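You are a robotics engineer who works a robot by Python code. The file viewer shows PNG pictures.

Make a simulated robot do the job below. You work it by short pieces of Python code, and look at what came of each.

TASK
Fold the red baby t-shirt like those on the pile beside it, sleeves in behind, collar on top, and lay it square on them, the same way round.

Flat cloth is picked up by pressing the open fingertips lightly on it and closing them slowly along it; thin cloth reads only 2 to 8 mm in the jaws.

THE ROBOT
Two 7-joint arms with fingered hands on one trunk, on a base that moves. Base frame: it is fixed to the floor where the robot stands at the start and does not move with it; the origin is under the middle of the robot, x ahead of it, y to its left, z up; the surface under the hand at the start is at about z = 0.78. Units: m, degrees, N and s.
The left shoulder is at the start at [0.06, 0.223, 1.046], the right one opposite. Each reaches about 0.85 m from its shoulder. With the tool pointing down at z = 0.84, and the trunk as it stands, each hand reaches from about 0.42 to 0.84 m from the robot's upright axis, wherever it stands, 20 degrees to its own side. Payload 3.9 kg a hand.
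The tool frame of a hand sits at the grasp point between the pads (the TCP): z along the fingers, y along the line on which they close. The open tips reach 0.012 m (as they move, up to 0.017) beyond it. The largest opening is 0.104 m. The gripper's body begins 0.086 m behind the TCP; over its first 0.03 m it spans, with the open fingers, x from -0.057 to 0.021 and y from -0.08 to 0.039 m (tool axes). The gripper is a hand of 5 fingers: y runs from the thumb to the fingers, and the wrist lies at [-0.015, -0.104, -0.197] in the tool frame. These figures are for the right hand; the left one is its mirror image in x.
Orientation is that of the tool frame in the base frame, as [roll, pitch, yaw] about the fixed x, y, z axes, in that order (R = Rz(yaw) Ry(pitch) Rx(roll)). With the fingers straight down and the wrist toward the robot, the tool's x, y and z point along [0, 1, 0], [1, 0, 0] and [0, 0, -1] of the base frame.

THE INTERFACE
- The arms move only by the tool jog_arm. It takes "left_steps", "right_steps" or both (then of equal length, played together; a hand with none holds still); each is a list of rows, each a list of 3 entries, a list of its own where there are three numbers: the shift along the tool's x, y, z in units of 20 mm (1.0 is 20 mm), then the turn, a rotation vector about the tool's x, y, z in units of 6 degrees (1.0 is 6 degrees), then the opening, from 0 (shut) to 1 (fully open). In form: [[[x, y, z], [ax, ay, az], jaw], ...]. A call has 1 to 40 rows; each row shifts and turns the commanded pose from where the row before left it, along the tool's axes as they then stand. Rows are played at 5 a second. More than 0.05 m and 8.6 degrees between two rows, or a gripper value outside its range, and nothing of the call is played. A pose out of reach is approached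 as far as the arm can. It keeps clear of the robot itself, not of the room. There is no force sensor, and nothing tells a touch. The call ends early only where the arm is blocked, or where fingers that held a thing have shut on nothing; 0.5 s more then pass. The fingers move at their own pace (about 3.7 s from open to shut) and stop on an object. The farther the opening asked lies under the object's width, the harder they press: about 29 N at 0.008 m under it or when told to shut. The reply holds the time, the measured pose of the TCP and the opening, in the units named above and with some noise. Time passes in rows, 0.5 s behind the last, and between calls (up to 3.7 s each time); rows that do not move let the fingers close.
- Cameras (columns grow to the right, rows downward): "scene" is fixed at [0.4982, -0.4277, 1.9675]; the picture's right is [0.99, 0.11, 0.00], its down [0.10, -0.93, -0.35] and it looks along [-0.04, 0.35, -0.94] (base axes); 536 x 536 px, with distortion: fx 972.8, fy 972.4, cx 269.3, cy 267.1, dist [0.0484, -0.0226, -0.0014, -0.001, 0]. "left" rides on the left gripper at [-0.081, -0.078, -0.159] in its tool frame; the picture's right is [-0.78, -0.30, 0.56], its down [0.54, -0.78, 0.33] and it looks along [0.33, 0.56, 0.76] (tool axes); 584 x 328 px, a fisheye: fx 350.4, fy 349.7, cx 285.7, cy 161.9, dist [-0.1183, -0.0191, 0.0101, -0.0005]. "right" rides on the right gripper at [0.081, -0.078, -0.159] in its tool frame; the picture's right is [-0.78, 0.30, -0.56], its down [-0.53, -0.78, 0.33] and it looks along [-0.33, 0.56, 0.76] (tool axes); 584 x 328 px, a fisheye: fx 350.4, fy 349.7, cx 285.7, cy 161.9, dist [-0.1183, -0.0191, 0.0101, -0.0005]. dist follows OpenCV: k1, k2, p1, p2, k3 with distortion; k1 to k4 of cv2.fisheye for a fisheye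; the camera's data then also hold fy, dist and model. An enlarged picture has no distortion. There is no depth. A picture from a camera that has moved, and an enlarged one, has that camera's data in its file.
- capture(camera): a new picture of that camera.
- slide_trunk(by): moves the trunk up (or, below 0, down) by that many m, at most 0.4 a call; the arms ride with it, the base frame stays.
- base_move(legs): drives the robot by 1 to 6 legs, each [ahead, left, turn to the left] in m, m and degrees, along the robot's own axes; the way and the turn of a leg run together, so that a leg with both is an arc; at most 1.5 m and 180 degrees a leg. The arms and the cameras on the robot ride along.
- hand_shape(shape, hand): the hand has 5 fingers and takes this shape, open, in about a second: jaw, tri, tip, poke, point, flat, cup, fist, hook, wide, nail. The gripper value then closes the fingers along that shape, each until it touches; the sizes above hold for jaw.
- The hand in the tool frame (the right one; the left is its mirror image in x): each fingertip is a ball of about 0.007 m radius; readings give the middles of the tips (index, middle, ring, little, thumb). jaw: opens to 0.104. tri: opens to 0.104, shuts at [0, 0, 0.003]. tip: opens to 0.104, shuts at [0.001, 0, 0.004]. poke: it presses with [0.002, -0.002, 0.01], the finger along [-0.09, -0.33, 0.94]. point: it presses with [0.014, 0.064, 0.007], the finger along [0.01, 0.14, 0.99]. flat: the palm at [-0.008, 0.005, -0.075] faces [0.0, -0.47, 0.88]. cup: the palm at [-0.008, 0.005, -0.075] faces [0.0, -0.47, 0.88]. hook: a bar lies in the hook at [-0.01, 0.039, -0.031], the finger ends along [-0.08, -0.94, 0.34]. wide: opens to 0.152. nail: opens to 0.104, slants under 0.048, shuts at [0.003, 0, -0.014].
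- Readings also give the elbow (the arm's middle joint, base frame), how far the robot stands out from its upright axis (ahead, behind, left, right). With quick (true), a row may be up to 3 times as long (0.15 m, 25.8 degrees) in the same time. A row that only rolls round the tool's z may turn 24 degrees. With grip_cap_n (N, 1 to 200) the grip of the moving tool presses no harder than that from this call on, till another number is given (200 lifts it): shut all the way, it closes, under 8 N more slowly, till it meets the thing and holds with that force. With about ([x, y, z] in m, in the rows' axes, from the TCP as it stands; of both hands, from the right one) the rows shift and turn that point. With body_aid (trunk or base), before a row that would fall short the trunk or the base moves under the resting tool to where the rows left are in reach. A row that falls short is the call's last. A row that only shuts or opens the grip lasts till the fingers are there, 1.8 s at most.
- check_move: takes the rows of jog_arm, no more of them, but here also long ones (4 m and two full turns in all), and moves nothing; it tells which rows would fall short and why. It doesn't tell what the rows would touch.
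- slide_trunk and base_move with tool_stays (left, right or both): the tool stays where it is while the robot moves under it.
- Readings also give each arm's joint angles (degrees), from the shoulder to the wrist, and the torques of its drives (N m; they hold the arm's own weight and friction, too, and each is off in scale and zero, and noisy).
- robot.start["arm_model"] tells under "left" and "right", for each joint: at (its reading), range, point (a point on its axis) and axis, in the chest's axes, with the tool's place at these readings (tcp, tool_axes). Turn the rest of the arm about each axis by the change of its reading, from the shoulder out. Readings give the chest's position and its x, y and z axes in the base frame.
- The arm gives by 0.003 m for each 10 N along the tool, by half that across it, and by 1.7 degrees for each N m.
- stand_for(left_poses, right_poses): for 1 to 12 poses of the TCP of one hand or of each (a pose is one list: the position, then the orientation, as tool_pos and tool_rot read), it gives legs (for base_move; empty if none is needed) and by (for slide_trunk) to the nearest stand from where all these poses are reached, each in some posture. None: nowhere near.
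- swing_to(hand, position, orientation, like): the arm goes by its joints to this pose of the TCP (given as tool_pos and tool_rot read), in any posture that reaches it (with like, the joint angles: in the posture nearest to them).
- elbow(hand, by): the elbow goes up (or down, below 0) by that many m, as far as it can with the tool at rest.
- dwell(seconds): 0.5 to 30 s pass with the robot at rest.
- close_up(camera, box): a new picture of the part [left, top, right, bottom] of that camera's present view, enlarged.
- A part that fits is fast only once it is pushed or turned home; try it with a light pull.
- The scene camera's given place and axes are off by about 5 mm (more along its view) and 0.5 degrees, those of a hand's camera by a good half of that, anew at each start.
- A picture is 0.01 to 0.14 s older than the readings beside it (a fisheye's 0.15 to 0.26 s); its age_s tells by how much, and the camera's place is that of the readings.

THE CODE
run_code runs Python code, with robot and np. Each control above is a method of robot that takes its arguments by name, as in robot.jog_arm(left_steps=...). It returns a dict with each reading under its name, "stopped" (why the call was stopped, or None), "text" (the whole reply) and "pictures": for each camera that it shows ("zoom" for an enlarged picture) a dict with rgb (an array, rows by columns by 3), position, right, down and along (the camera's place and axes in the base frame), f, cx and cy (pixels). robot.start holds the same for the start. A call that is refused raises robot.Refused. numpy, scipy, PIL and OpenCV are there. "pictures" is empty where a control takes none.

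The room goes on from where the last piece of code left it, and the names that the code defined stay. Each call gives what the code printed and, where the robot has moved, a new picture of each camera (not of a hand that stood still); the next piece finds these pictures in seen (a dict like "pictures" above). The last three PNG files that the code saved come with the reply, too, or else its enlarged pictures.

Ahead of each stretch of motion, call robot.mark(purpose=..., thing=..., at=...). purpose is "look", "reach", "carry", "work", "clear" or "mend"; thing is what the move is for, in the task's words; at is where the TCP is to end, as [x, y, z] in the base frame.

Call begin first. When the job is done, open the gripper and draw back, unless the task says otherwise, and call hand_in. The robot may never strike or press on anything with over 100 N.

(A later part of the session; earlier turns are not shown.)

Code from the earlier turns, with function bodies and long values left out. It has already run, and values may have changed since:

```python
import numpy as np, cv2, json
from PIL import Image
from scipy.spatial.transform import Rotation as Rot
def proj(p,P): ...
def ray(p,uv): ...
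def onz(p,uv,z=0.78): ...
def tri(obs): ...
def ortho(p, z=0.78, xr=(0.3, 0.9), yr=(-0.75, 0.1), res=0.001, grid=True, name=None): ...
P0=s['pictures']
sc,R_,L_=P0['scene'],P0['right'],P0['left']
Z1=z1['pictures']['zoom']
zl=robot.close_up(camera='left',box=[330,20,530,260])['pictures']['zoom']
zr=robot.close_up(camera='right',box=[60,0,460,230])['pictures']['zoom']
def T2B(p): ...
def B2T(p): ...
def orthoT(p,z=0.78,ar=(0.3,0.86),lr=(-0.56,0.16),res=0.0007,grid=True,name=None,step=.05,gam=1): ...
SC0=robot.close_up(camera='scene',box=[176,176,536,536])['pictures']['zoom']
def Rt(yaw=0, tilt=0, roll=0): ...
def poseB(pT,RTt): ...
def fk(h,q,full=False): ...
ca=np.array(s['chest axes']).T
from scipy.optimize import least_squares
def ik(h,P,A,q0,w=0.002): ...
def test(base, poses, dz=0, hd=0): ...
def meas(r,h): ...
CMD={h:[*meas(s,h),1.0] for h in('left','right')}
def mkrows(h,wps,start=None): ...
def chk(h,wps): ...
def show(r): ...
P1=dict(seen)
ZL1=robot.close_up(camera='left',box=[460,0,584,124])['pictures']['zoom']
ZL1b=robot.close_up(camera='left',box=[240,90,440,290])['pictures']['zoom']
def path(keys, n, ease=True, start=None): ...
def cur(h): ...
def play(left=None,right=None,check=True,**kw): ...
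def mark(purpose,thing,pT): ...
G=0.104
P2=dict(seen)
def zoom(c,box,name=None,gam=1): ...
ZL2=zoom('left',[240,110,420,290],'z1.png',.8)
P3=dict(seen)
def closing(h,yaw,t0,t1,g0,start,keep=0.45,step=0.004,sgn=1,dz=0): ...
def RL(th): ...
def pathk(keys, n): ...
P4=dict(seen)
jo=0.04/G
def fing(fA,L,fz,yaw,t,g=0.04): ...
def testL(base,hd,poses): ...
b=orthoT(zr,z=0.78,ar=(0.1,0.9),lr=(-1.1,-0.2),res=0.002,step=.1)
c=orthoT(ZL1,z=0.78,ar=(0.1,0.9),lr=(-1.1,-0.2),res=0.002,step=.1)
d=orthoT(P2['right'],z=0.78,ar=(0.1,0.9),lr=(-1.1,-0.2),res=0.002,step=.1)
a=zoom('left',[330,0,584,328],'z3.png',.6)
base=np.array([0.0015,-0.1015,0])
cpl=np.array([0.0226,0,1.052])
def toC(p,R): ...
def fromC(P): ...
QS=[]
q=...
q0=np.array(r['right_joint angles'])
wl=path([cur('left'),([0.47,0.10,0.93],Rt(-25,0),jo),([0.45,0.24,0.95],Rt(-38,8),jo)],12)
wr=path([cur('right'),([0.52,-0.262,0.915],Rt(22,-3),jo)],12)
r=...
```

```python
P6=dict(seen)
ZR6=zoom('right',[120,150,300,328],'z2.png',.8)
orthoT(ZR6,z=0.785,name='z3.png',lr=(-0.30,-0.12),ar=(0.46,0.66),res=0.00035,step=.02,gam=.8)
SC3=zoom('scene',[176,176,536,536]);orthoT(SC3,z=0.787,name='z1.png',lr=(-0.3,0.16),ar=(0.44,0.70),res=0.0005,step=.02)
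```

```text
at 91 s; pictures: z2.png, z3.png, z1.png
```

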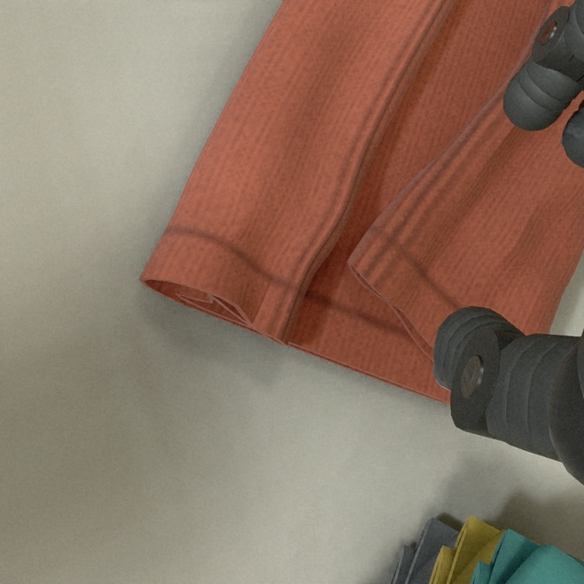

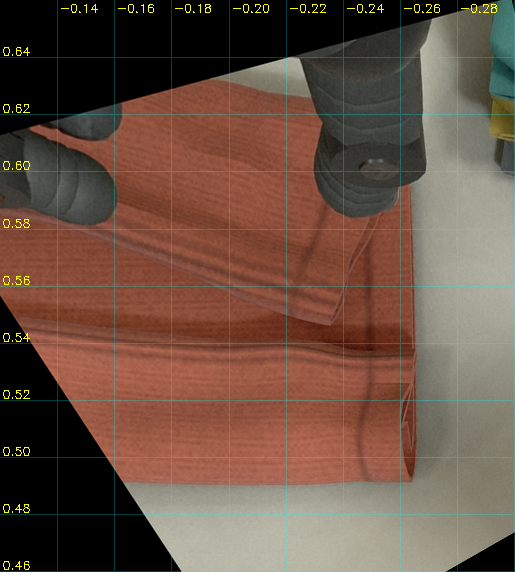

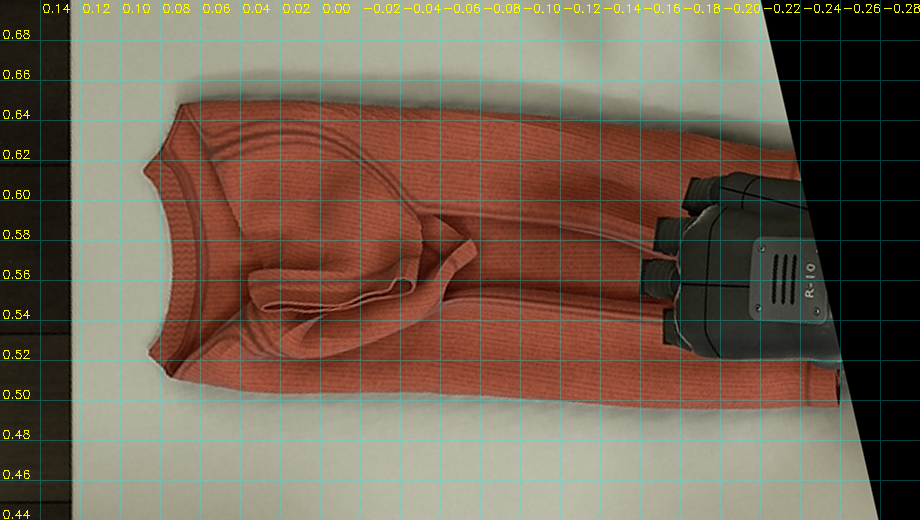

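```python
g0=0.038;jr=g0/G
wr=path([cur('right'),([0.544,-0.244,0.805],Rt(88,2.5),jr),([0.544,-0.244,0.7908],Rt(88,2.5),jr)],9)
w2=closing('right',88,2.5,4,g0,wr[-1][0],keep=0.35,step=0.0035)
mark('reach','hem of the red t-shirt',w2[-1][0])
r=play(None,wr+w2+[w2[-1]]*2,grip_cap_n=12)
if r:
    ZR3=zoom('right',[170,130,370,328],'z2.png',.7)
```

```text
left T [0.4492 0.2405 0.9497] dcmd [-0.8  0.5 -0.3] drot [-0.3  0.3  0.2] gap 0.0406 q [66.6, 88.1, -39.3, 115.3, 104.9, -61.9, -10.9] elb [0.09 0.45 1.05]
   tips [[-0.0061, 0.0271, 0.0044], [0.0109, 0.027, 0.0039], [0.0284, 0.0274, -0.0002], [0.0428, 0.0304, -0.012], [-0.0003, -0.0286, 0.0029]] tq [6.66, 6.02, 8.66, -0.47, -0.03, 0.52, -0.14]
right T [ 0.545  -0.2324  0.7934] dcmd [ 0.6 -0.6  2.6] drot [-0.1 -0.2 -0.2] gap 0.0093 q [75.1, 39.4, -61.6, 83.1, 101.3, -72.8, -53.0] elb [ 0.3  -0.52  0.94]
   tips [[0.0058, 0.0103, 0.0034], [-0.0097, 0.0086, 0.0021], [-0.0262, 0.0075, -0.0003], [-0.0426, 0.0093, -0.0125], [0.0006, -0.0047, 0.0002]] tq [13.46, 1.63, 4.89, 1.18, 0.02, 0.11, -0.07]
t 95.6 stopped None base [-0.0103, -0.101, -6.7] chest [0.0102, -0.1014, 1.0521]
at 96 s; pictures: scene, right, z2.png
```

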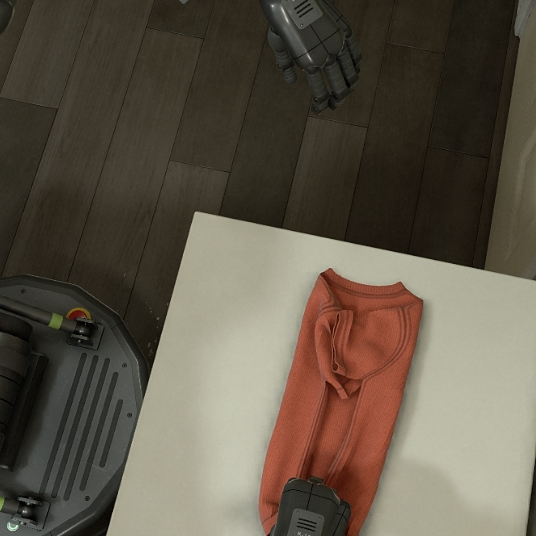

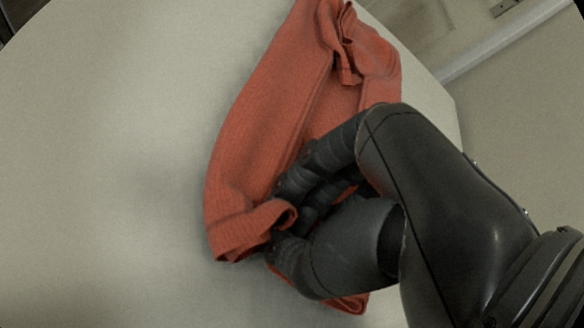

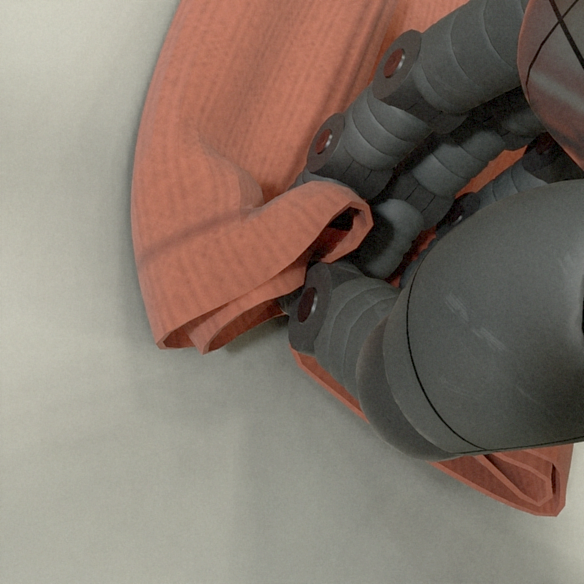

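```python
wr=path([cur('right'),([0.545,-0.222,0.830],Rt(88,0),0)],5)
mark('work','fold the red t-shirt in half, hem to collar',wr[-1][0])
r=play(None,wr)
if r:
    ZR3=zoom('right',[170,130,370,328],'z2.png',.7);zoom('left',[330,0,470,100],'z1.png',.8)
```

```text
left T [0.4494 0.2406 0.9498] dcmd [-0.6  0.6 -0.2] drot [-0.3  0.3  0.2] gap 0.0406 q [66.8, 88.2, -39.2, 115.4, 105.1, -62.0, -10.8] elb [0.09 0.45 1.04]
   tips [[-0.0061, 0.0271, 0.0044], [0.0109, 0.027, 0.0039], [0.0284, 0.0274, -0.0002], [0.0428, 0.0304, -0.012], [-0.0003, -0.0286, 0.0029]] tq [6.27, 6.24, 8.74, -0.13, 0.09, 0.65, -0.11]
right T [ 0.545  -0.2224  0.8299] dcmd [-0.  -0.4 -0.1] drot [ 0.2 -0.1 -0.1] gap 0.0051 q [81.4, 37.8, -63.6, 84.3, 100.4, -76.6, -46.9] elb [ 0.32 -0.51  0.97]
   tips [[0.006, 0.0086, 0.0034], [-0.01, 0.0068, 0.0033], [-0.0272, 0.0047, 0.0002], [-0.0432, 0.0072, -0.0113], [-0.0001, -0.0045, 0.0008]] tq [16.85, 0.71, 7.14, 1.25, 0.49, 0.36, 0.08]
t 97.0 stopped None base [-0.0103, -0.101, -6.7] chest [0.0112, -0.1014, 1.0513]
at 97 s; pictures: scene, right, z2.png, z1.png
```

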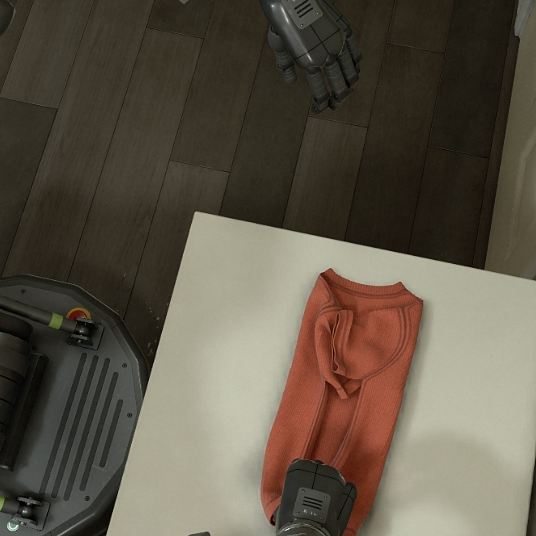

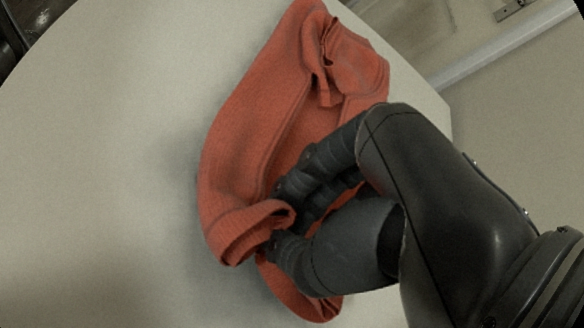

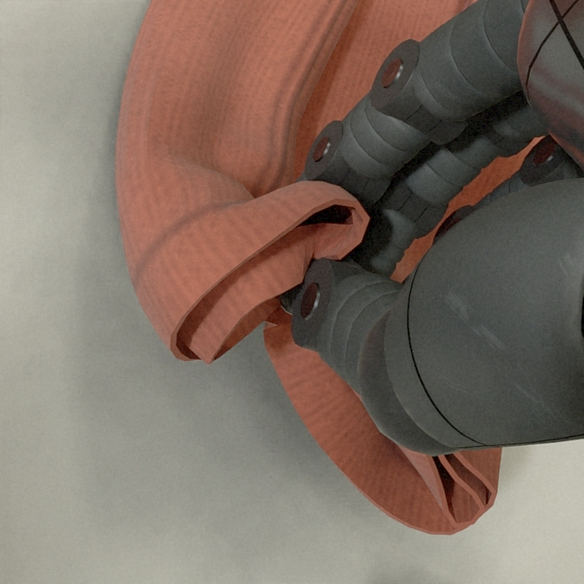

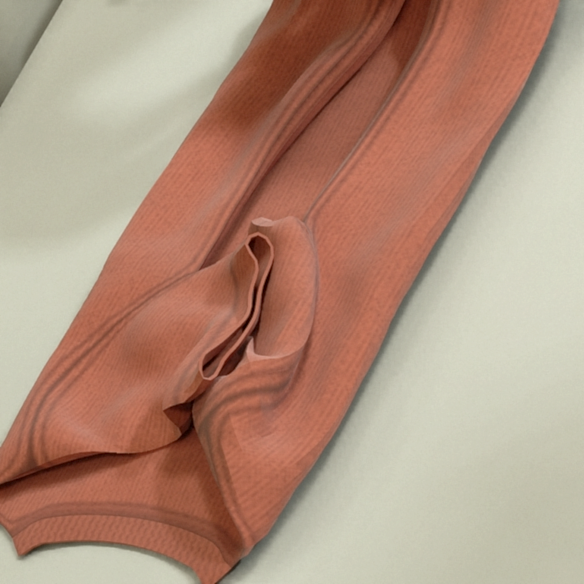

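```python
kr=[cur('right'),([0.548,-0.175,0.882],Rt(88,-7),0),([0.553,-0.10,0.908],Rt(88,-15),0),([0.558,-0.03,0.885],Rt(88,-22),0),([0.562,0.012,0.835],Rt(88,-27),0)]
wr=pathk(kr,18)
mark('work','fold the red t-shirt in half, hem to collar',wr[-1][0])
r=play(None,wr)
if r:
    ZR3=zoom('right',[130,90,370,328],'z2.png',.7);zoom('left',[300,0,470,150],'z1.png',.8)
    SC3=zoom('scene',[176,176,536,536]);orthoT(SC3,z=0.79,name='z3.png',lr=(-0.2,0.16),ar=(0.44,0.70),res=0.0005,step=.02)
```

```text
left T [0.4493 0.2407 0.9497] dcmd [-0.7  0.7 -0.3] drot [-0.3  0.3  0.2] gap 0.0406 q [66.8, 88.0, -39.1, 115.6, 104.7, -62.2, -10.4] elb [0.09 0.45 1.04]
   tips [[-0.0061, 0.0271, 0.0044], [0.0109, 0.027, 0.0039], [0.0284, 0.0274, -0.0002], [0.0428, 0.0304, -0.012], [-0.0003, -0.0286, 0.0029]] tq [6.48, 5.8, 8.57, -0.21, 0.04, 0.65, -0.1]
right T [0.5624 0.0115 0.8349] dcmd [ 0.4 -0.5 -0.1] drot [-0.  -0.3 -0.2] gap 0.0034 q [100.7, -14.8, -87.4, 37.2, 94.1, -83.6, -36.1] elb [ 0.37 -0.22  1.05]
   tips [[0.006, 0.0086, 0.0034], [-0.0101, 0.0054, 0.0035], [-0.0272, 0.0041, 0.0001], [-0.0422, 0.0059, -0.0116], [0.0002, -0.002, -0.0002]] tq [17.64, -0.31, 4.58, 0.22, 0.03, 0.27, 0.05]
t 101.3 stopped None base [-0.0103, -0.101, -6.7] chest [0.0115, -0.0997, 1.0516]
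at 101 s; pictures: scene, right, z2.png, z1.png, z3.png
```

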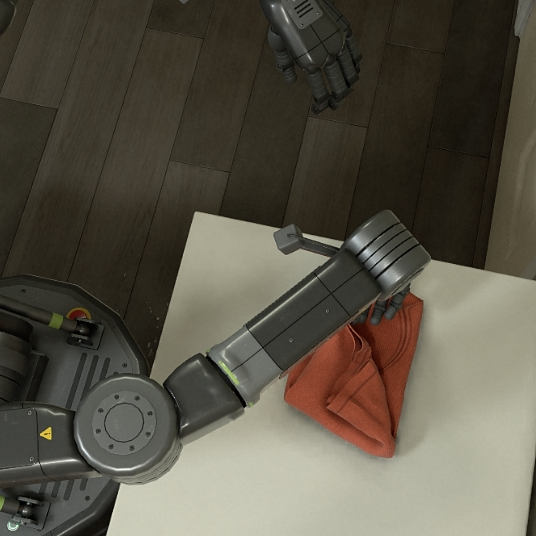

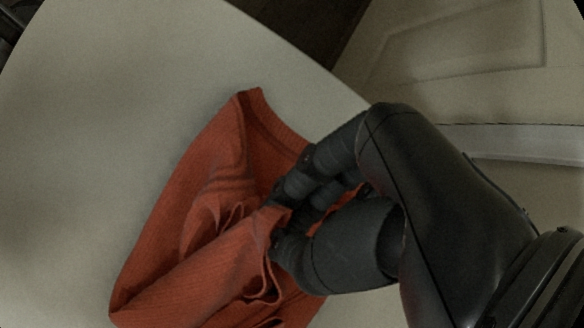

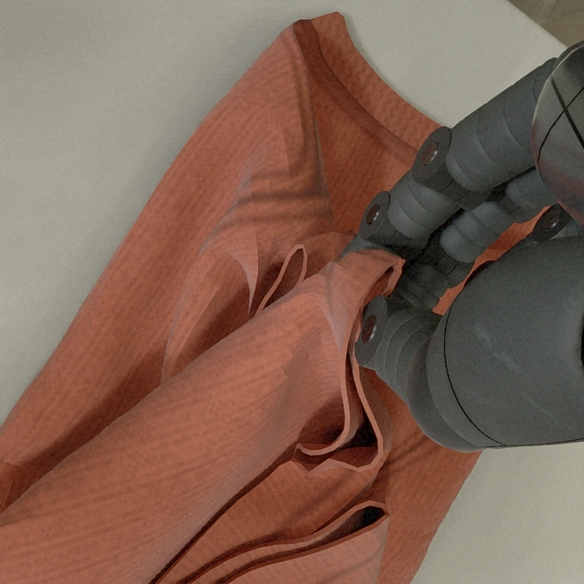

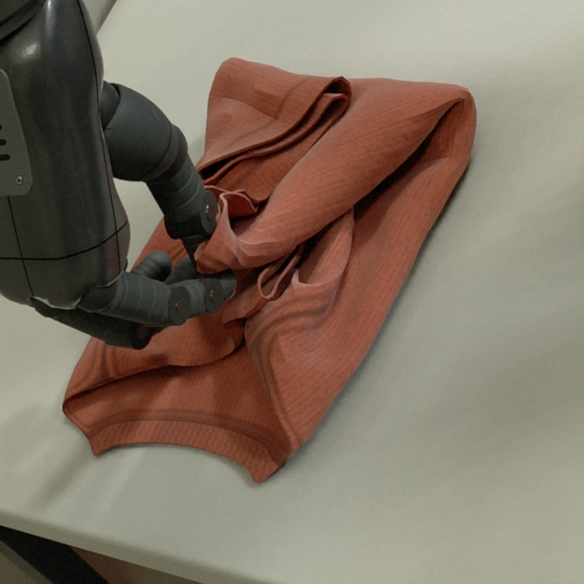

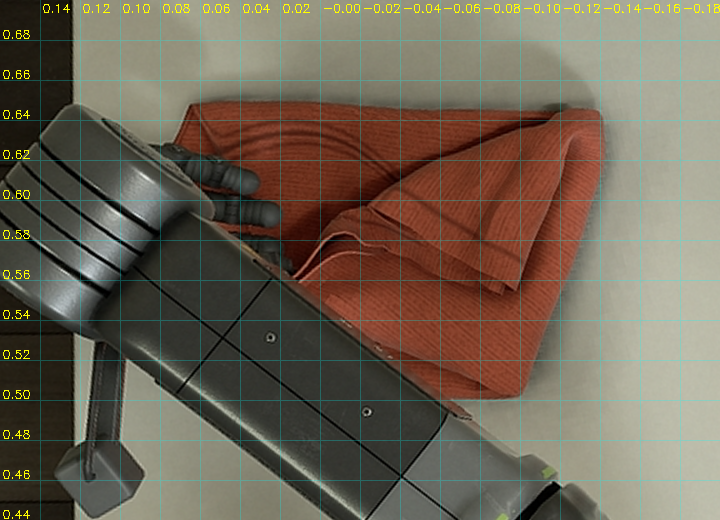

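```python
P7=dict(seen)
S7=zoom('scene',[280,315,425,460],'z1.png',.8);L7=zoom('left',[335,0,445,100],'z2.png',.8);R7=zoom('right',[200,178,350,328],'z3.png',.6)
```

```text
at 101 s; pictures: z1.png, z2.png, z3.png
```

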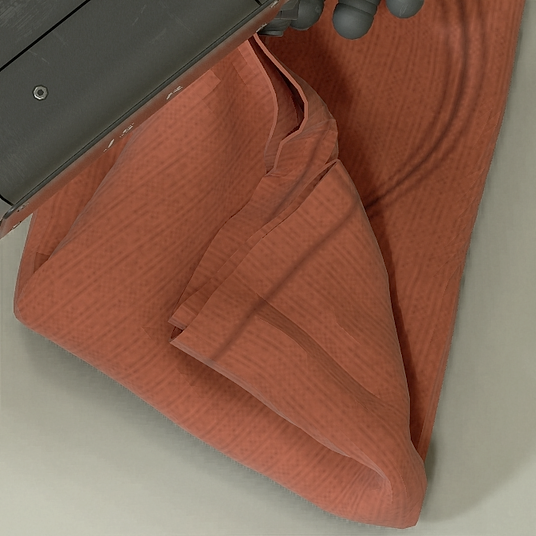

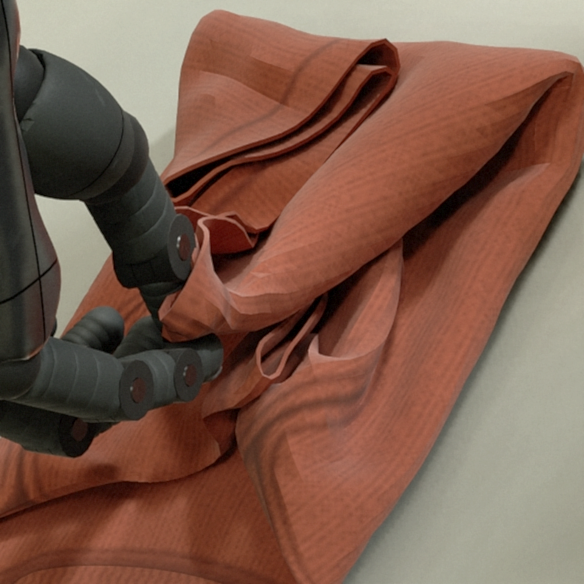

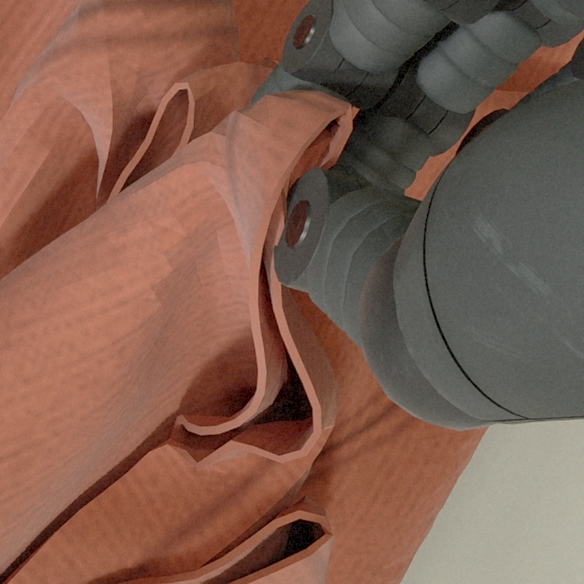

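```python
g0=0.034;jr=g0/G
w1=pathk([cur('right'),([0.553,0.040,0.822],Rt(86,-20),0)],6)
w2=pathk([w1[-1],([0.553,0.046,0.826],Rt(86,-10),jr),([0.555,0.048,0.845],Rt(84,-4),jr)],9);w2=[(p,R,jr) for p,R,j in w2]
w3=path([w2[-1],([0.565,0.0,0.872],Rt(80,0),jr),([0.578,-0.07,0.865],Rt(76,0),jr)],8)
mark('mend','hem of the red t-shirt',w3[-1][0])
r=play(None,w1+w2+w3)
if r:
    R8=zoom('right',[150,90,390,328],'z2.png',.7);L8=zoom('left',[320,0,460,125],'z1.png',.8)
    S8=zoom('scene',[260,260,460,460],'z3.png',.8)
```

```text
left T [0.4494 0.2405 0.9497] dcmd [-0.6  0.5 -0.3] drot [-0.3  0.3  0.2] gap 0.0406 q [66.7, 88.2, -39.3, 115.5, 104.9, -61.9, -10.7] elb [0.09 0.45 1.05]
   tips [[-0.0061, 0.0271, 0.0044], [0.0109, 0.027, 0.0039], [0.0284, 0.0274, -0.0002], [0.0428, 0.0304, -0.012], [-0.0003, -0.0286, 0.0029]] tq [6.19, 6.76, 8.61, -0.31, 0.1, 0.64, -0.18]
right T [ 0.578  -0.0704  0.8649] dcmd [-0.  -0.4 -0.1] drot [ 0.2  0.  -0. ] gap 0.0332 q [95.6, 18.9, -79.4, 74.4, 97.9, -63.0, -23.9] elb [ 0.38 -0.41  1.02]
   tips [[0.0061, 0.0237, 0.0046], [-0.0114, 0.024, 0.0038], [-0.0284, 0.0258, 0.0006], [-0.0417, 0.0269, -0.0123], [0.0002, -0.0244, 0.0033]] tq [17.71, -0.18, 7.44, 0.59, 0.32, 0.53, -0.01]
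t 106.4 stopped None base [-0.0103, -0.101, -6.7] chest [0.0112, -0.101, 1.0521]
at 106 s; pictures: scene, right, z2.png, z1.png, z3.png
```

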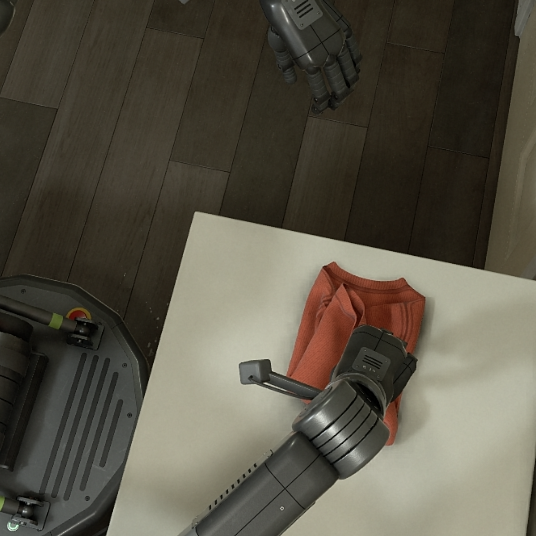

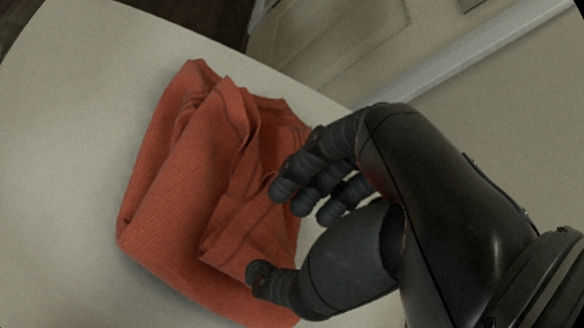

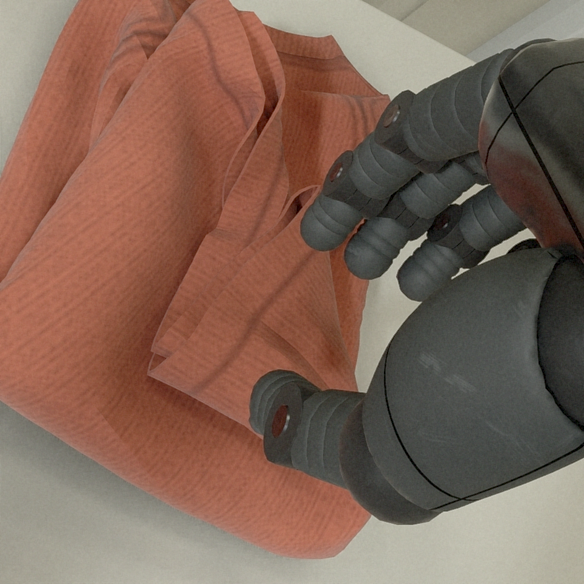

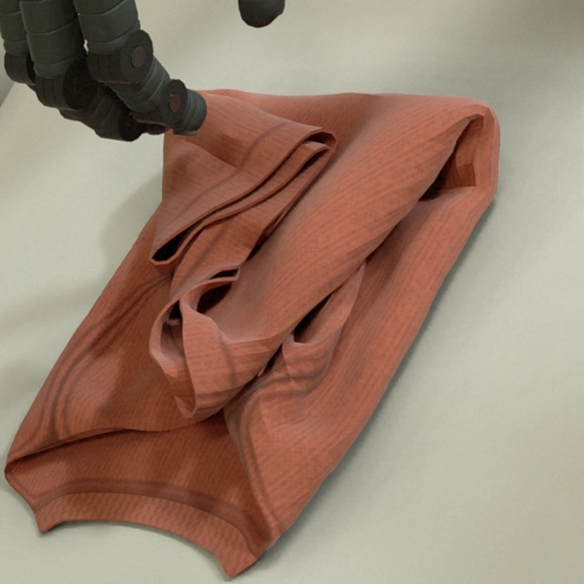

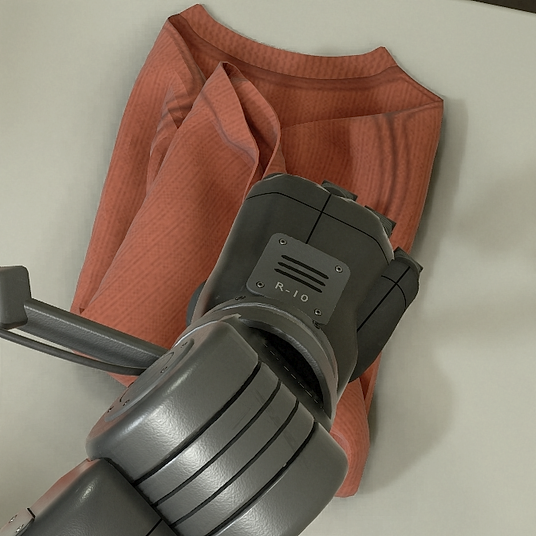

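```python
P8=dict(seen)
for n,o in dict(F=[(R8,(149,375)),(L8,(334,137))],Fstitch=[(R8,(193,392)),(L8,(287,120))],f=[(R8,(312,186)),(L8,(152,262))],n=[(S8,(222,63)),(L8,(192,420))],colN=[(S8,(198,4)),(L8,(228,577))],colF=[(S8,(384,47)),(L8,(43,532))],Nb=[(R8,(218,230)),(L8,(240,268))]).items():
    X,e=tri(o);print(n,B2T(X),e)
orthoT(R8,z=0.805,name='z1.png',lr=(-0.16,0.12),ar=(0.46,0.68),res=0.0004,step=.02,gam=.8)
orthoT(S8,z=0.80,name='z2.png',lr=(-0.16,0.12),ar=(0.46,0.68),res=0.0004,step=.02,gam=.8);
```

```text
F [ 0.5589 -0.0881  0.8021] [array([12.8, -2.5]), array([10.9, -0.9])]
Fstitch [ 0.5741 -0.0907  0.8104] [array([22. , -4.7]), array([18.2, -0.9])]
f [ 0.5987 -0.0133  0.8183] [array([ 7.9, -1.2]), array([7.5, 1.4])]
n [0.5451 0.0563 0.8176] [array([ 3.3, -1.8]), array([ 5.2, -1.6])]
colN [0.527  0.0967 0.7804] [array([ 1.5, -0.9]), array([ 2.6, -0.7])]
colF [0.6188 0.0943 0.7805] [array([ 0.4, -0.4]), array([ 0.7, -0.2])]
Nb [ 0.576 -0.031  0.794] [array([11. , -1.6]), array([10.6,  0.6])]
at 106 s; pictures: z1.png, z2.png
```

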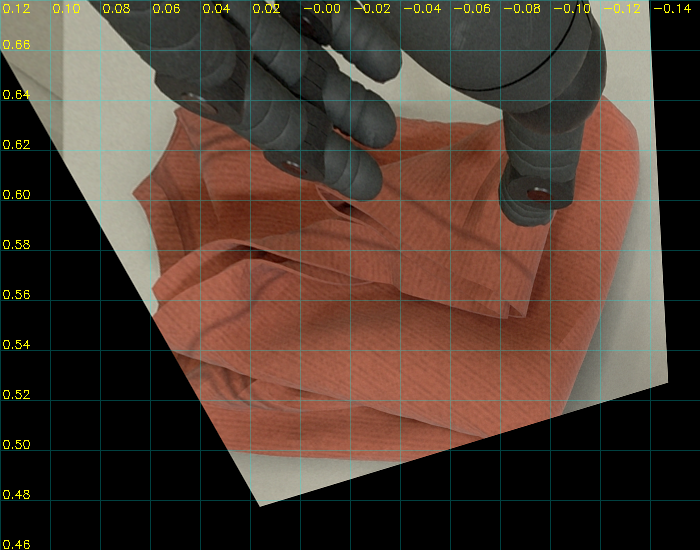

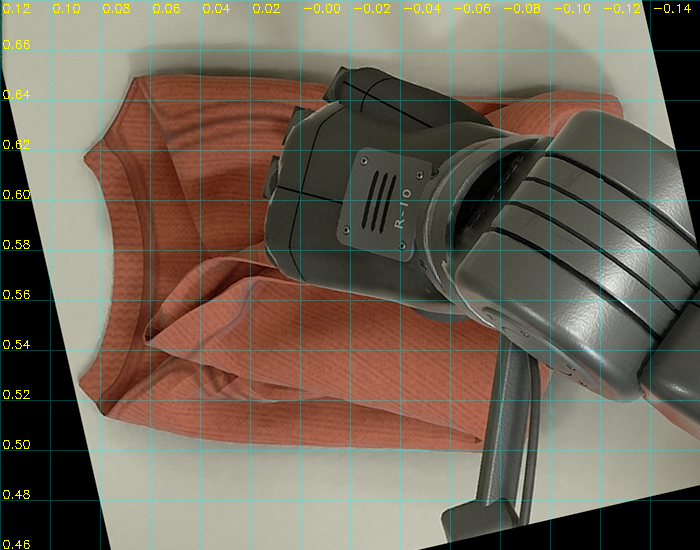

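```python
for n,o in dict(F=[(S7,(170,341)),(L7,(388,42))],F2=[(S7,(168,320)),(L7,(386,68))],Fst=[(S7,(209,362)),(L7,(335,40))],f=[(S7,(338,160)),(L7,(168,188))]).items():
    X,e=tri(o);print(n,B2T(X),e)
cams=dict(S=[sc,SC0,S7,S8],L=[L_,zl,ZL1,ZL1b,ZL2,L7,L8],R=[R_,zr,Z1,R8,ZR6])
def camid(p):
    if abs(p['position'][2]-1.9675)<1e-3: return 'S'
    return 'L' if any(p is q for q in cams['L']+[P1['left'],P2['left']]) else 'R'
def sc0(uv): return (sc,uv)
OBS=dict(
 cuffT=[(sc,(527.3,376)),(zl,(259,160)),(ZL1b,(252,127)),(zr,(163,210))],
 cuffB=[(sc,(484,424.5)),(zl,(418,137)),(ZL1b,(413,109)),(zr,(187,264))],
 pitF=[(sc,(455.7,406)),(zl,(423,194)),(ZL1b,(420,188)),(zr,(160,271))],
 colF=[(sc,(405,279)),(zl,(239,431)),(ZL1b,(227,516))],
 tabFL=[(zl,(87,239)),(ZL1b,(64,232)),(zr,(90,132))],
 hemF=[(Z1,(156,101)),(ZL1,(219,520)),(zr,(283,369)),(P2['right'],(339.5,42.5))],
 tabFR=[(Z1,(532,226)),(ZL1,(388,316))],
 signBL=[(zr,(384,284)),(ZL1,(168,347))],signTL=[(zr,(435,240)),(ZL1,(165,203))],
 colP=[(Z1,(172,366)),(ZL1,(459,527))],
 pitN=[(sc,(242,360)),(ZL2,(313,58)),(P2['right'],(17.5,111.5)),(R_,(15,208))],
 cuffNB=[(sc,(212,365.5)),(ZL2,(439,95))],cuffNT=[(sc,(191.5,304)),(ZL2,(312,459))],
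 colN8=[(S8,(198,4)),(L8,(228,577)),(P8['right'],(203,59))],colF8=[(S8,(384,47)),(L8,(43,532)),(R8,(333,37))],
 shF8=[(S8,(443,100)),(L8,(5,470)),(R8,(390,97))],
 F8=[(R8,(149,375)),(L8,(334,137))],f8=[(R8,(312,186)),(L8,(152,262))],
 F7=[(S7,(170,341)),(L7,(388,42))],f7=[(S7,(338,160)),(L7,(168,188))])
def corr(p,c):
    B=np.array([p['right'],p['down'],p['along']]).T
    B2=B@Rot.from_rotvec(c[:3]).as_matrix();q=dict(p)
    q['right'],q['down'],q['along']=B2.T;q['position']=p['position']+B@c[3:];return q
names=list(OBS);X0=np.array([tri(OBS[n])[0] for n in names])
def res(x):
    C=dict(S=x[:6],L=x[6:12],R=x[12:18]);X=x[18:].reshape(-1,3);o=[]
    for n,P in zip(names,X):
        for p,uv in OBS[n]:
            sg=max(1.0,0.0022*p['f']) if camid(p)!='S' else max(0.7,0.0007*p['f'])
            o+=list((proj(corr(p,C[camid(p)]),P)-uv)/sg)
    o+=list(x[:3]/0.006)+list(x[3:6]/0.005)+list(x[6:9]/0.004)+list(x[9:12]/0.002)+list(x[12:15]/0.004)+list(x[15:18]/0.002)
    o+=[(X[names.index(n)][2]-z)/0.001 for n,z in dict(tabFL=0.7805,tabFR=0.7805,hemF=0.7825,pitF=0.783,pitN=0.783,colF=0.782).items()]
    return np.array(o)
sol=least_squares(res,np.r_[np.zeros(18),X0.ravel()],loss='soft_l1',x_scale=0.003)
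CC=dict(S=sol.x[:6],L=sol.x[6:12],R=sol.x[12:18]);print(CC,np.sqrt(np.mean(sol.fun**2)))
for n,P in zip(names,sol.x[18:].reshape(-1,3)): print(n,B2T(P),[ (proj(corr(p,CC[camid(p)]),P)-uv).round(0) for p,uv in OBS[n]])
```

```text
F [ 0.5558 -0.1038  0.8207] [array([ 3.6, -1.2]), array([ 4.7, -1.9])]
F2 [ 0.5539 -0.0965  0.8179] [array([ 4. , -1.3]), array([ 5.1, -2.1])]
Fst [ 0.5713 -0.107   0.8227] [array([10. , -3.6]), array([12., -5.])]
f [ 0.5951 -0.0381  0.8355] [array([-2.6,  1.2]), array([-2.8,  1. ])]
{'S': array([-0.0013,  0.0017, -0.0024, -0.0014, -0.0001, -0.0012]), 'L': array([-0.0017,  0.0022,  0.0023, -0.    , -0.0039, -0.001 ]), 'R': array([ 0.001 ,  0.0033, -0.0023,  0.0018, -0.0027,  0.0064])} 0.805089033838192
cuffT [ 0.7932 -0.0022  0.7846] [array([ 0., -0.]), array([1., 0.]), array([-0.,  1.]), array([ 2., -0.])]
cuffB [ 0.7487 -0.0754  0.7859] [array([-0., -0.]), array([-0.,  1.]), array([ 0., -0.]), array([ 2., -1.])]
pitF [ 0.7131 -0.0589  0.7828] [array([ 1., -1.]), array([1., 1.]), array([ 1., -1.]), array([ 0., -1.])]
colF [0.6226 0.0921 0.7819] [array([ 0., -1.]), array([1., 0.]), array([ 0., -1.])]
tabFL [0.8127 0.1276 0.7806] [array([-0.,  0.]), array([-1., -2.]), array([-0.,  1.])]
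hemF [ 0.7129 -0.2634  0.7829] [array([-0., -0.]), array([ 0., -1.]), array([-0., -0.]), array([-2.,  1.])]
tabFR [ 0.8154 -0.5094  0.7807] [array([0., 3.]), array([-0., -0.])]
signBL [ 0.8344 -0.2896  0.9224] [array([-1.,  1.]), array([-0., -0.])]
signTL [ 0.8297 -0.2863  1.0241] [array([ 1., -1.]), array([0., 0.])]
colP [ 0.5864 -0.3275  0.828 ] [array([-2.,  1.]), array([-0., -1.])]
pitN [ 0.4406 -0.061   0.782 ] [array([-1., -1.]), array([-3., -2.]), array([-0.,  1.]), array([1., 0.])]
cuffNB [ 0.4066 -0.0773  0.7838] [array([ 0., -0.]), array([ 0., -0.])]
cuffNT [ 0.3605 -0.0032  0.7787] [array([-0.,  0.]), array([-0.,  0.])]
colN8 [0.5278 0.0941 0.7813] [array([1., 1.]), array([-1.,  0.]), array([-1., -0.])]
colF8 [0.6199 0.0916 0.7814] [array([-0.,  2.]), array([-2.,  0.]), array([-0., -1.])]
shF8 [0.652  0.0685 0.7878] [array([0., 3.]), array([-1.,  0.]), array([-0., -1.])]
F8 [ 0.5566 -0.0852  0.8083] [array([ 1., -0.]), array([4., 0.])]
f8 [ 0.5956 -0.0132  0.8236] [array([ 1., -0.]), array([4., 1.])]
F7 [ 0.5561 -0.1061  0.822 ] [array([-0.,  0.]), array([-0.,  0.])]
f7 [ 0.5958 -0.04    0.8381] [array([-4.,  1.]), array([-10.,   1.])]
at 106 s; pictures: none, as the robot has not moved
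```

```python
def cz(cam,box,name=None,gam=1):
    z=zoom(cam,box,name,gam);return corr(z,CC[cam[0].upper()])
g0=0.034
wr=path([cur('right'),([0.5785,-0.078,0.835],Rt(75,-3),jr),([0.5785,-0.078,0.8135],Rt(75,-4),jr)],6)
mark('mend','far hem corner of the red t-shirt',wr[-1][0])
r=play(None,wr)
if r:
    R9=cz('right',[190,150,350,310],'z2.png',.7);L9=cz('left',[340,0,450,90],'z1.png',.8)
```

```text
left T [0.4495 0.2407 0.9496] dcmd [-0.5  0.7 -0.4] drot [-0.3  0.3  0.2] gap 0.0406 q [66.7, 88.2, -39.3, 115.5, 104.9, -61.9, -10.7] elb [0.09 0.45 1.05]
   tips [[-0.0061, 0.0271, 0.0044], [0.0109, 0.027, 0.0039], [0.0284, 0.0274, -0.0002], [0.0428, 0.0304, -0.012], [-0.0003, -0.0286, 0.0029]] tq [6.49, 6.67, 8.63, -0.33, 0.08, 0.64, -0.12]
right T [ 0.5786 -0.0785  0.8137] dcmd [ 0.1 -0.5  0.2] drot [-0.   0.3  0.1] gap 0.0333 q [92.3, 17.7, -82.1, 72.6, 94.2, -62.4, -23.7] elb [ 0.38 -0.4   1.01]
   tips [[0.0061, 0.0237, 0.0046], [-0.0114, 0.024, 0.0038], [-0.0284, 0.0258, 0.0006], [-0.0417, 0.0269, -0.0123], [0.0002, -0.0244, 0.0033]] tq [18.06, 0.04, 7.0, 1.14, 0.11, 0.52, 0.04]
t 108.0 stopped None base [-0.0103, -0.101, -6.7] chest [0.0113, -0.1006, 1.0521]
at 108 s; pictures: scene, right, z2.png, z1.png
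```

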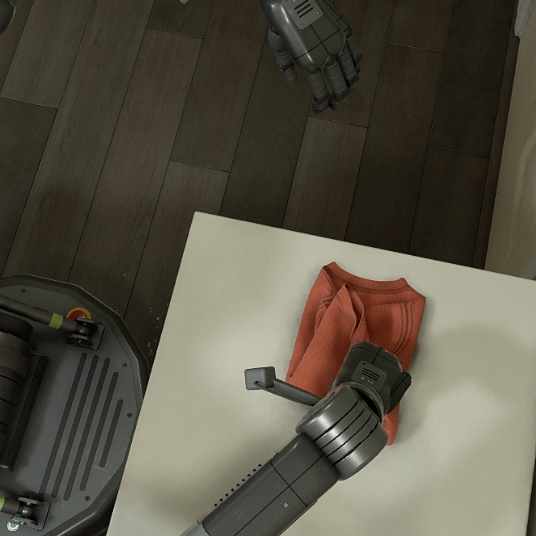

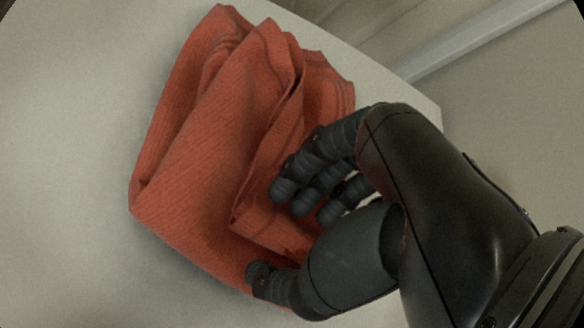

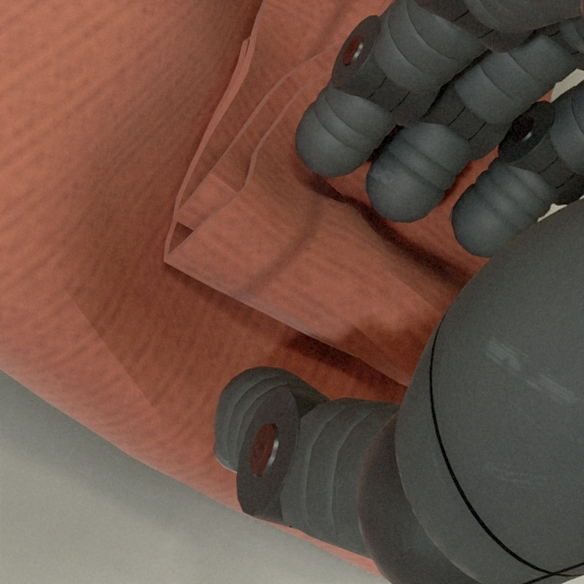

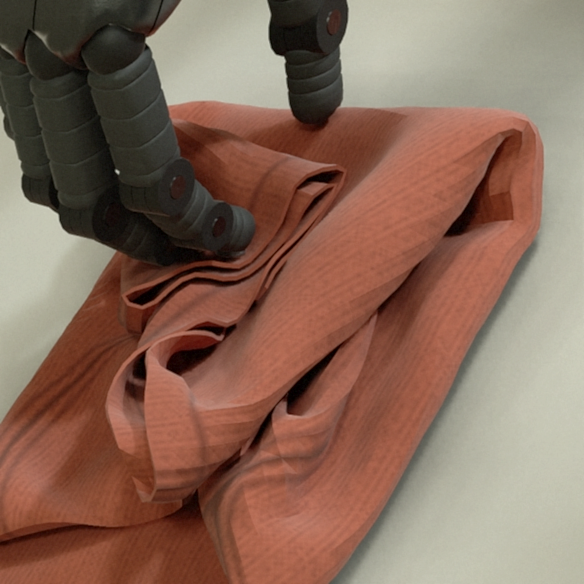

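```python
w2=closing('right',75,-4,0,0.034,CMD['right'][0],keep=0.3,step=0.004,dz=-0.002)
w2+=[w2[-1]]*2
w3=path([w2[-1],([0.585,-0.066,0.845],Rt(70,0),0)],5)
mark('mend','far hem corner of the red t-shirt',w3[-1][0])
r=play(None,w2+w3)
if r:
    R9=cz('right',[170,130,370,328],'z2.png',.7);L9=cz('left',[320,0,460,115],'z1.png',.8)
```

```text
left T [0.4495 0.2406 0.9496] dcmd [-0.5  0.6 -0.4] drot [-0.3  0.3  0.2] gap 0.0406 q [66.8, 88.2, -39.2, 115.5, 104.9, -62.1, -10.7] elb [0.09 0.45 1.04]
   tips [[-0.0061, 0.0271, 0.0044], [0.0109, 0.027, 0.0039], [0.0284, 0.0274, -0.0002], [0.0428, 0.0304, -0.012], [-0.0003, -0.0286, 0.0029]] tq [6.56, 6.09, 8.74, -0.35, 0.1, 0.61, -0.1]
right T [ 0.5849 -0.0665  0.8444] dcmd [-0.1 -0.5 -0.6] drot [-0.1  0.3  0.3] gap 0.0093 q [94.7, 18.5, -81.5, 74.9, 93.5, -59.6, -16.9] elb [ 0.38 -0.41  1.02]
   tips [[0.007, 0.0114, 0.0041], [-0.011, 0.0101, 0.0024], [-0.027, 0.0076, 0.0], [-0.0439, 0.0087, -0.0125], [0.0009, -0.004, -0.0001]] tq [18.04, -0.42, 7.31, 0.62, 0.19, 0.7, 0.0]
t 111.7 stopped None base [-0.0103, -0.101, -6.7] chest [0.0116, -0.1008, 1.0513]
at 112 s; pictures: scene, right, z2.png, z1.png
```

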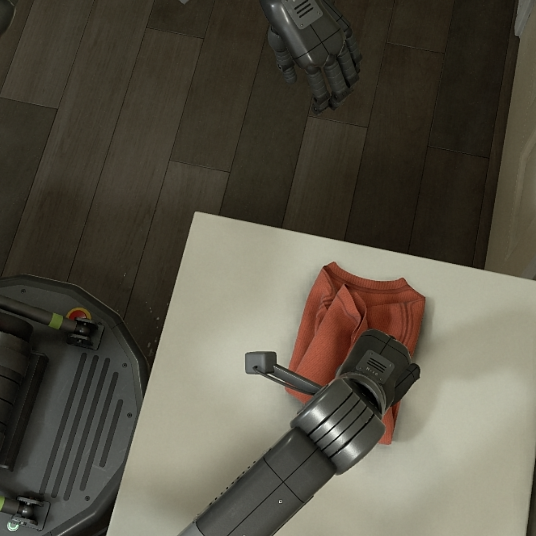

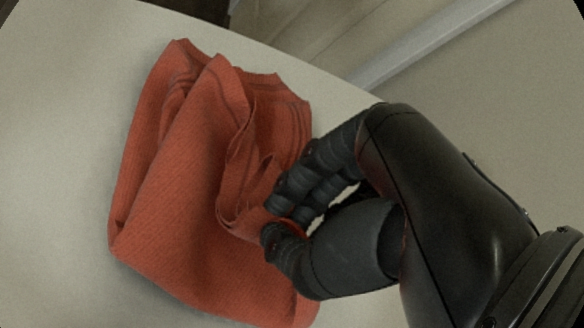

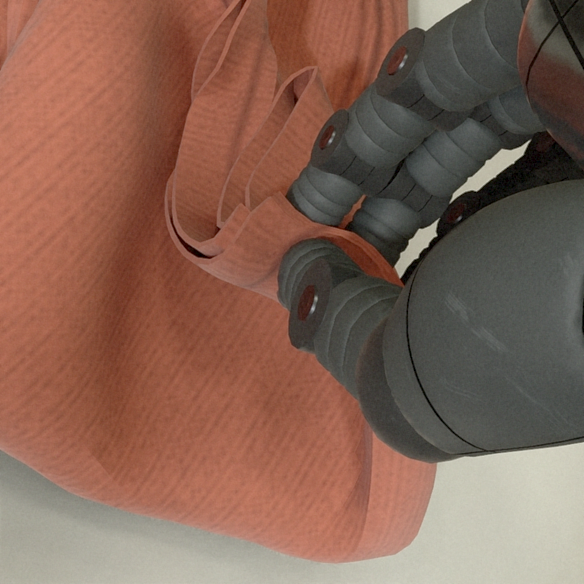

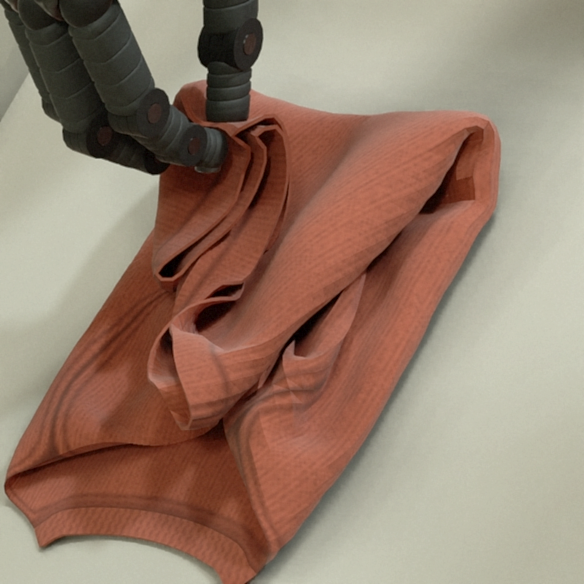

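```python
wr=pathk([cur('right'),([0.59,-0.03,0.862],Rt(50,-2),0),([0.602,0.008,0.856],Rt(28,-4),0),([0.622,0.028,0.838],Rt(14,-5),0),([0.640,0.032,0.822],Rt(10,-5),0)],15)
mark('mend','far hem corner of the red t-shirt',wr[-1][0])
r=play(None,wr)
if r:
    R9=cz('right',[130,90,370,328],'z2.png',.7);L9=cz('left',[310,0,470,140],'z1.png',.8)
    S9=cz('scene',[260,250,460,450]);orthoT(S9,z=0.80,name='z3.png',lr=(-0.16,0.12),ar=(0.46,0.70),res=0.0004,step=.02,gam=.8)
```

```text
left T [0.4494 0.2406 0.9496] dcmd [-0.6  0.6 -0.4] drot [-0.3  0.3  0.2] gap 0.0406 q [66.8, 88.1, -39.2, 115.6, 104.8, -62.1, -10.4] elb [0.09 0.45 1.04]
   tips [[-0.0061, 0.0271, 0.0044], [0.0109, 0.027, 0.0039], [0.0284, 0.0274, -0.0002], [0.0428, 0.0304, -0.012], [-0.0003, -0.0286, 0.0029]] tq [6.49, 6.51, 8.44, -0.34, 0.08, 0.61, -0.1]
right T [0.6396 0.0319 0.8216] dcmd [-0.4 -0.1 -0.4] drot [0.1 0.  0.2] gap 0.0067 q [100.0, -9.8, -94.0, 48.7, 67.1, -66.4, 54.4] elb [ 0.38 -0.25  1.04]
   tips [[0.0055, 0.0121, 0.0041], [-0.0103, 0.0098, 0.0033], [-0.0285, 0.0057, 0.0002], [-0.0431, 0.0068, -0.0129], [0.0016, -0.0042, 0.0007]] tq [18.11, -0.27, 5.29, -0.49, -0.52, 0.27, 0.02]
t 115.1 stopped None base [-0.0104, -0.101, -6.7] chest [0.0116, -0.0998, 1.0516]
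at 115 s; pictures: scene, right, z2.png, z1.png, z3.png
```

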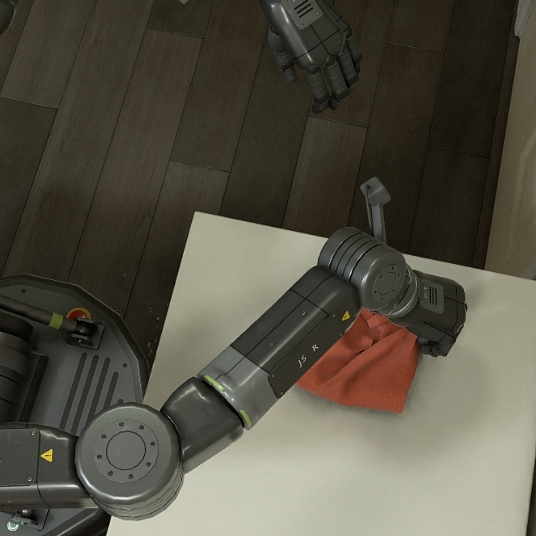

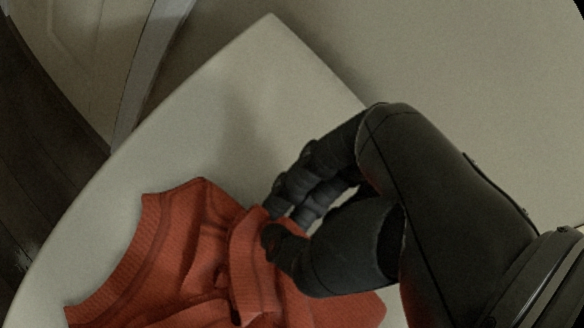

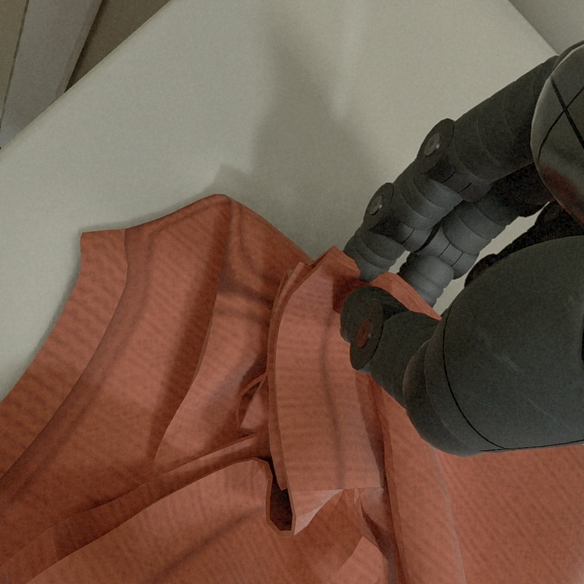

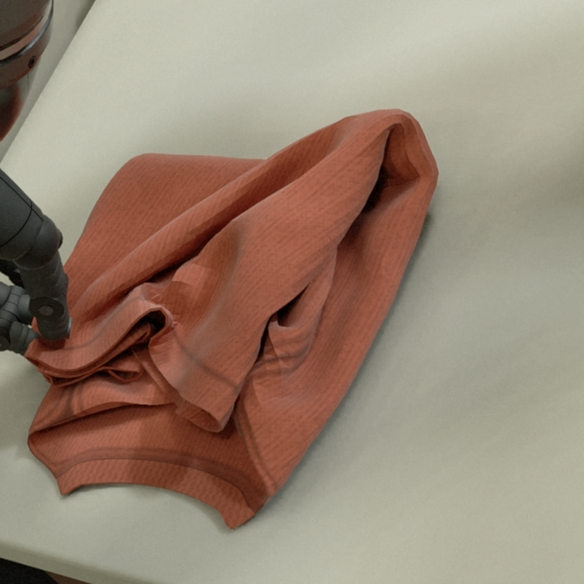

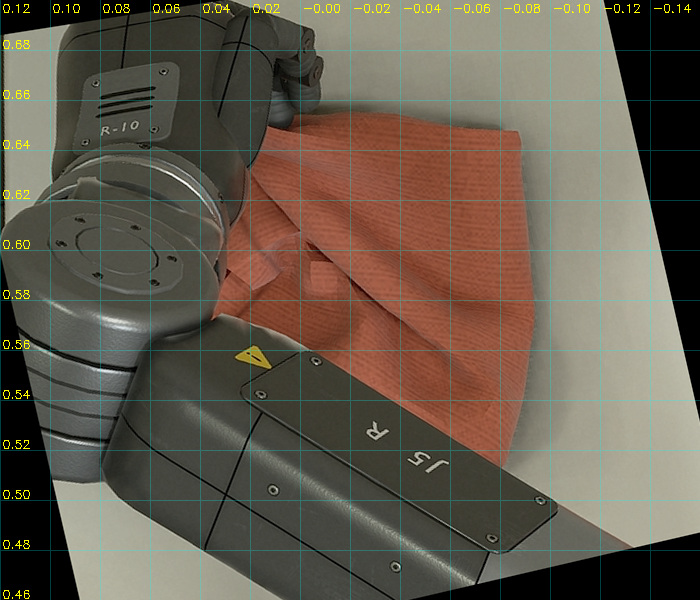

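```python
jr=0.032/G
w1=pathk([cur('right'),([0.645,0.034,0.818],Rt(10,-4),0)],2)
w2=pathk([w1[-1],([0.652,0.035,0.820],Rt(10,-2),jr),([0.655,0.035,0.84],Rt(10,0),jr)],8);w2=[(p,R,jr) for p,R,j in w2]
w3=path([w2[-1],([0.635,0.03,0.872],Rt(14,0),jr),([0.595,0.015,0.875],Rt(20,0),jr)],6)
mark('mend','hem of the red t-shirt',w3[-1][0])
r=play(None,w1+w2+w3)
if r:
    R9=cz('right',[130,90,370,328],'z2.png',.7);L9=cz('left',[310,0,470,140],'z1.png',.8)
    S9=cz('scene',[260,250,460,450]);orthoT(S9,z=0.80,name='z3.png',lr=(-0.16,0.12),ar=(0.46,0.70),res=0.0004,step=.02,gam=.8)
```

```text
left T [0.4493 0.2405 0.9496] dcmd [-0.7  0.5 -0.4] drot [-0.3  0.3  0.2] gap 0.0406 q [66.8, 88.1, -39.2, 115.5, 104.8, -62.0, -10.6] elb [0.09 0.45 1.05]
   tips [[-0.0061, 0.0271, 0.0044], [0.0109, 0.027, 0.0039], [0.0284, 0.0274, -0.0002], [0.0428, 0.0304, -0.012], [-0.0003, -0.0286, 0.0029]] tq [6.77, 6.84, 8.67, -0.67, 0.08, 0.57, -0.13]
right T [0.5941 0.0146 0.8748] dcmd [-0.9 -0.4 -0.2] drot [-0.1 -0.3  0.1] gap 0.0327 q [103.8, 2.7, -90.2, 75.0, 62.7, -69.1, 57.8] elb [ 0.39 -0.32  1.07]
   tips [[0.0061, 0.0226, 0.0038], [-0.0113, 0.0237, 0.0038], [-0.0279, 0.0226, 0.0002], [-0.0417, 0.0261, -0.0115], [-0.0001, -0.0248, 0.0035]] tq [17.94, 0.04, 7.18, -1.03, -0.62, 0.26, -0.02]
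t 118.7 stopped None base [-0.0103, -0.101, -6.7] chest [0.0113, -0.1003, 1.0517]
at 119 s; pictures: scene, right, z2.png, z1.png, z3.png
```

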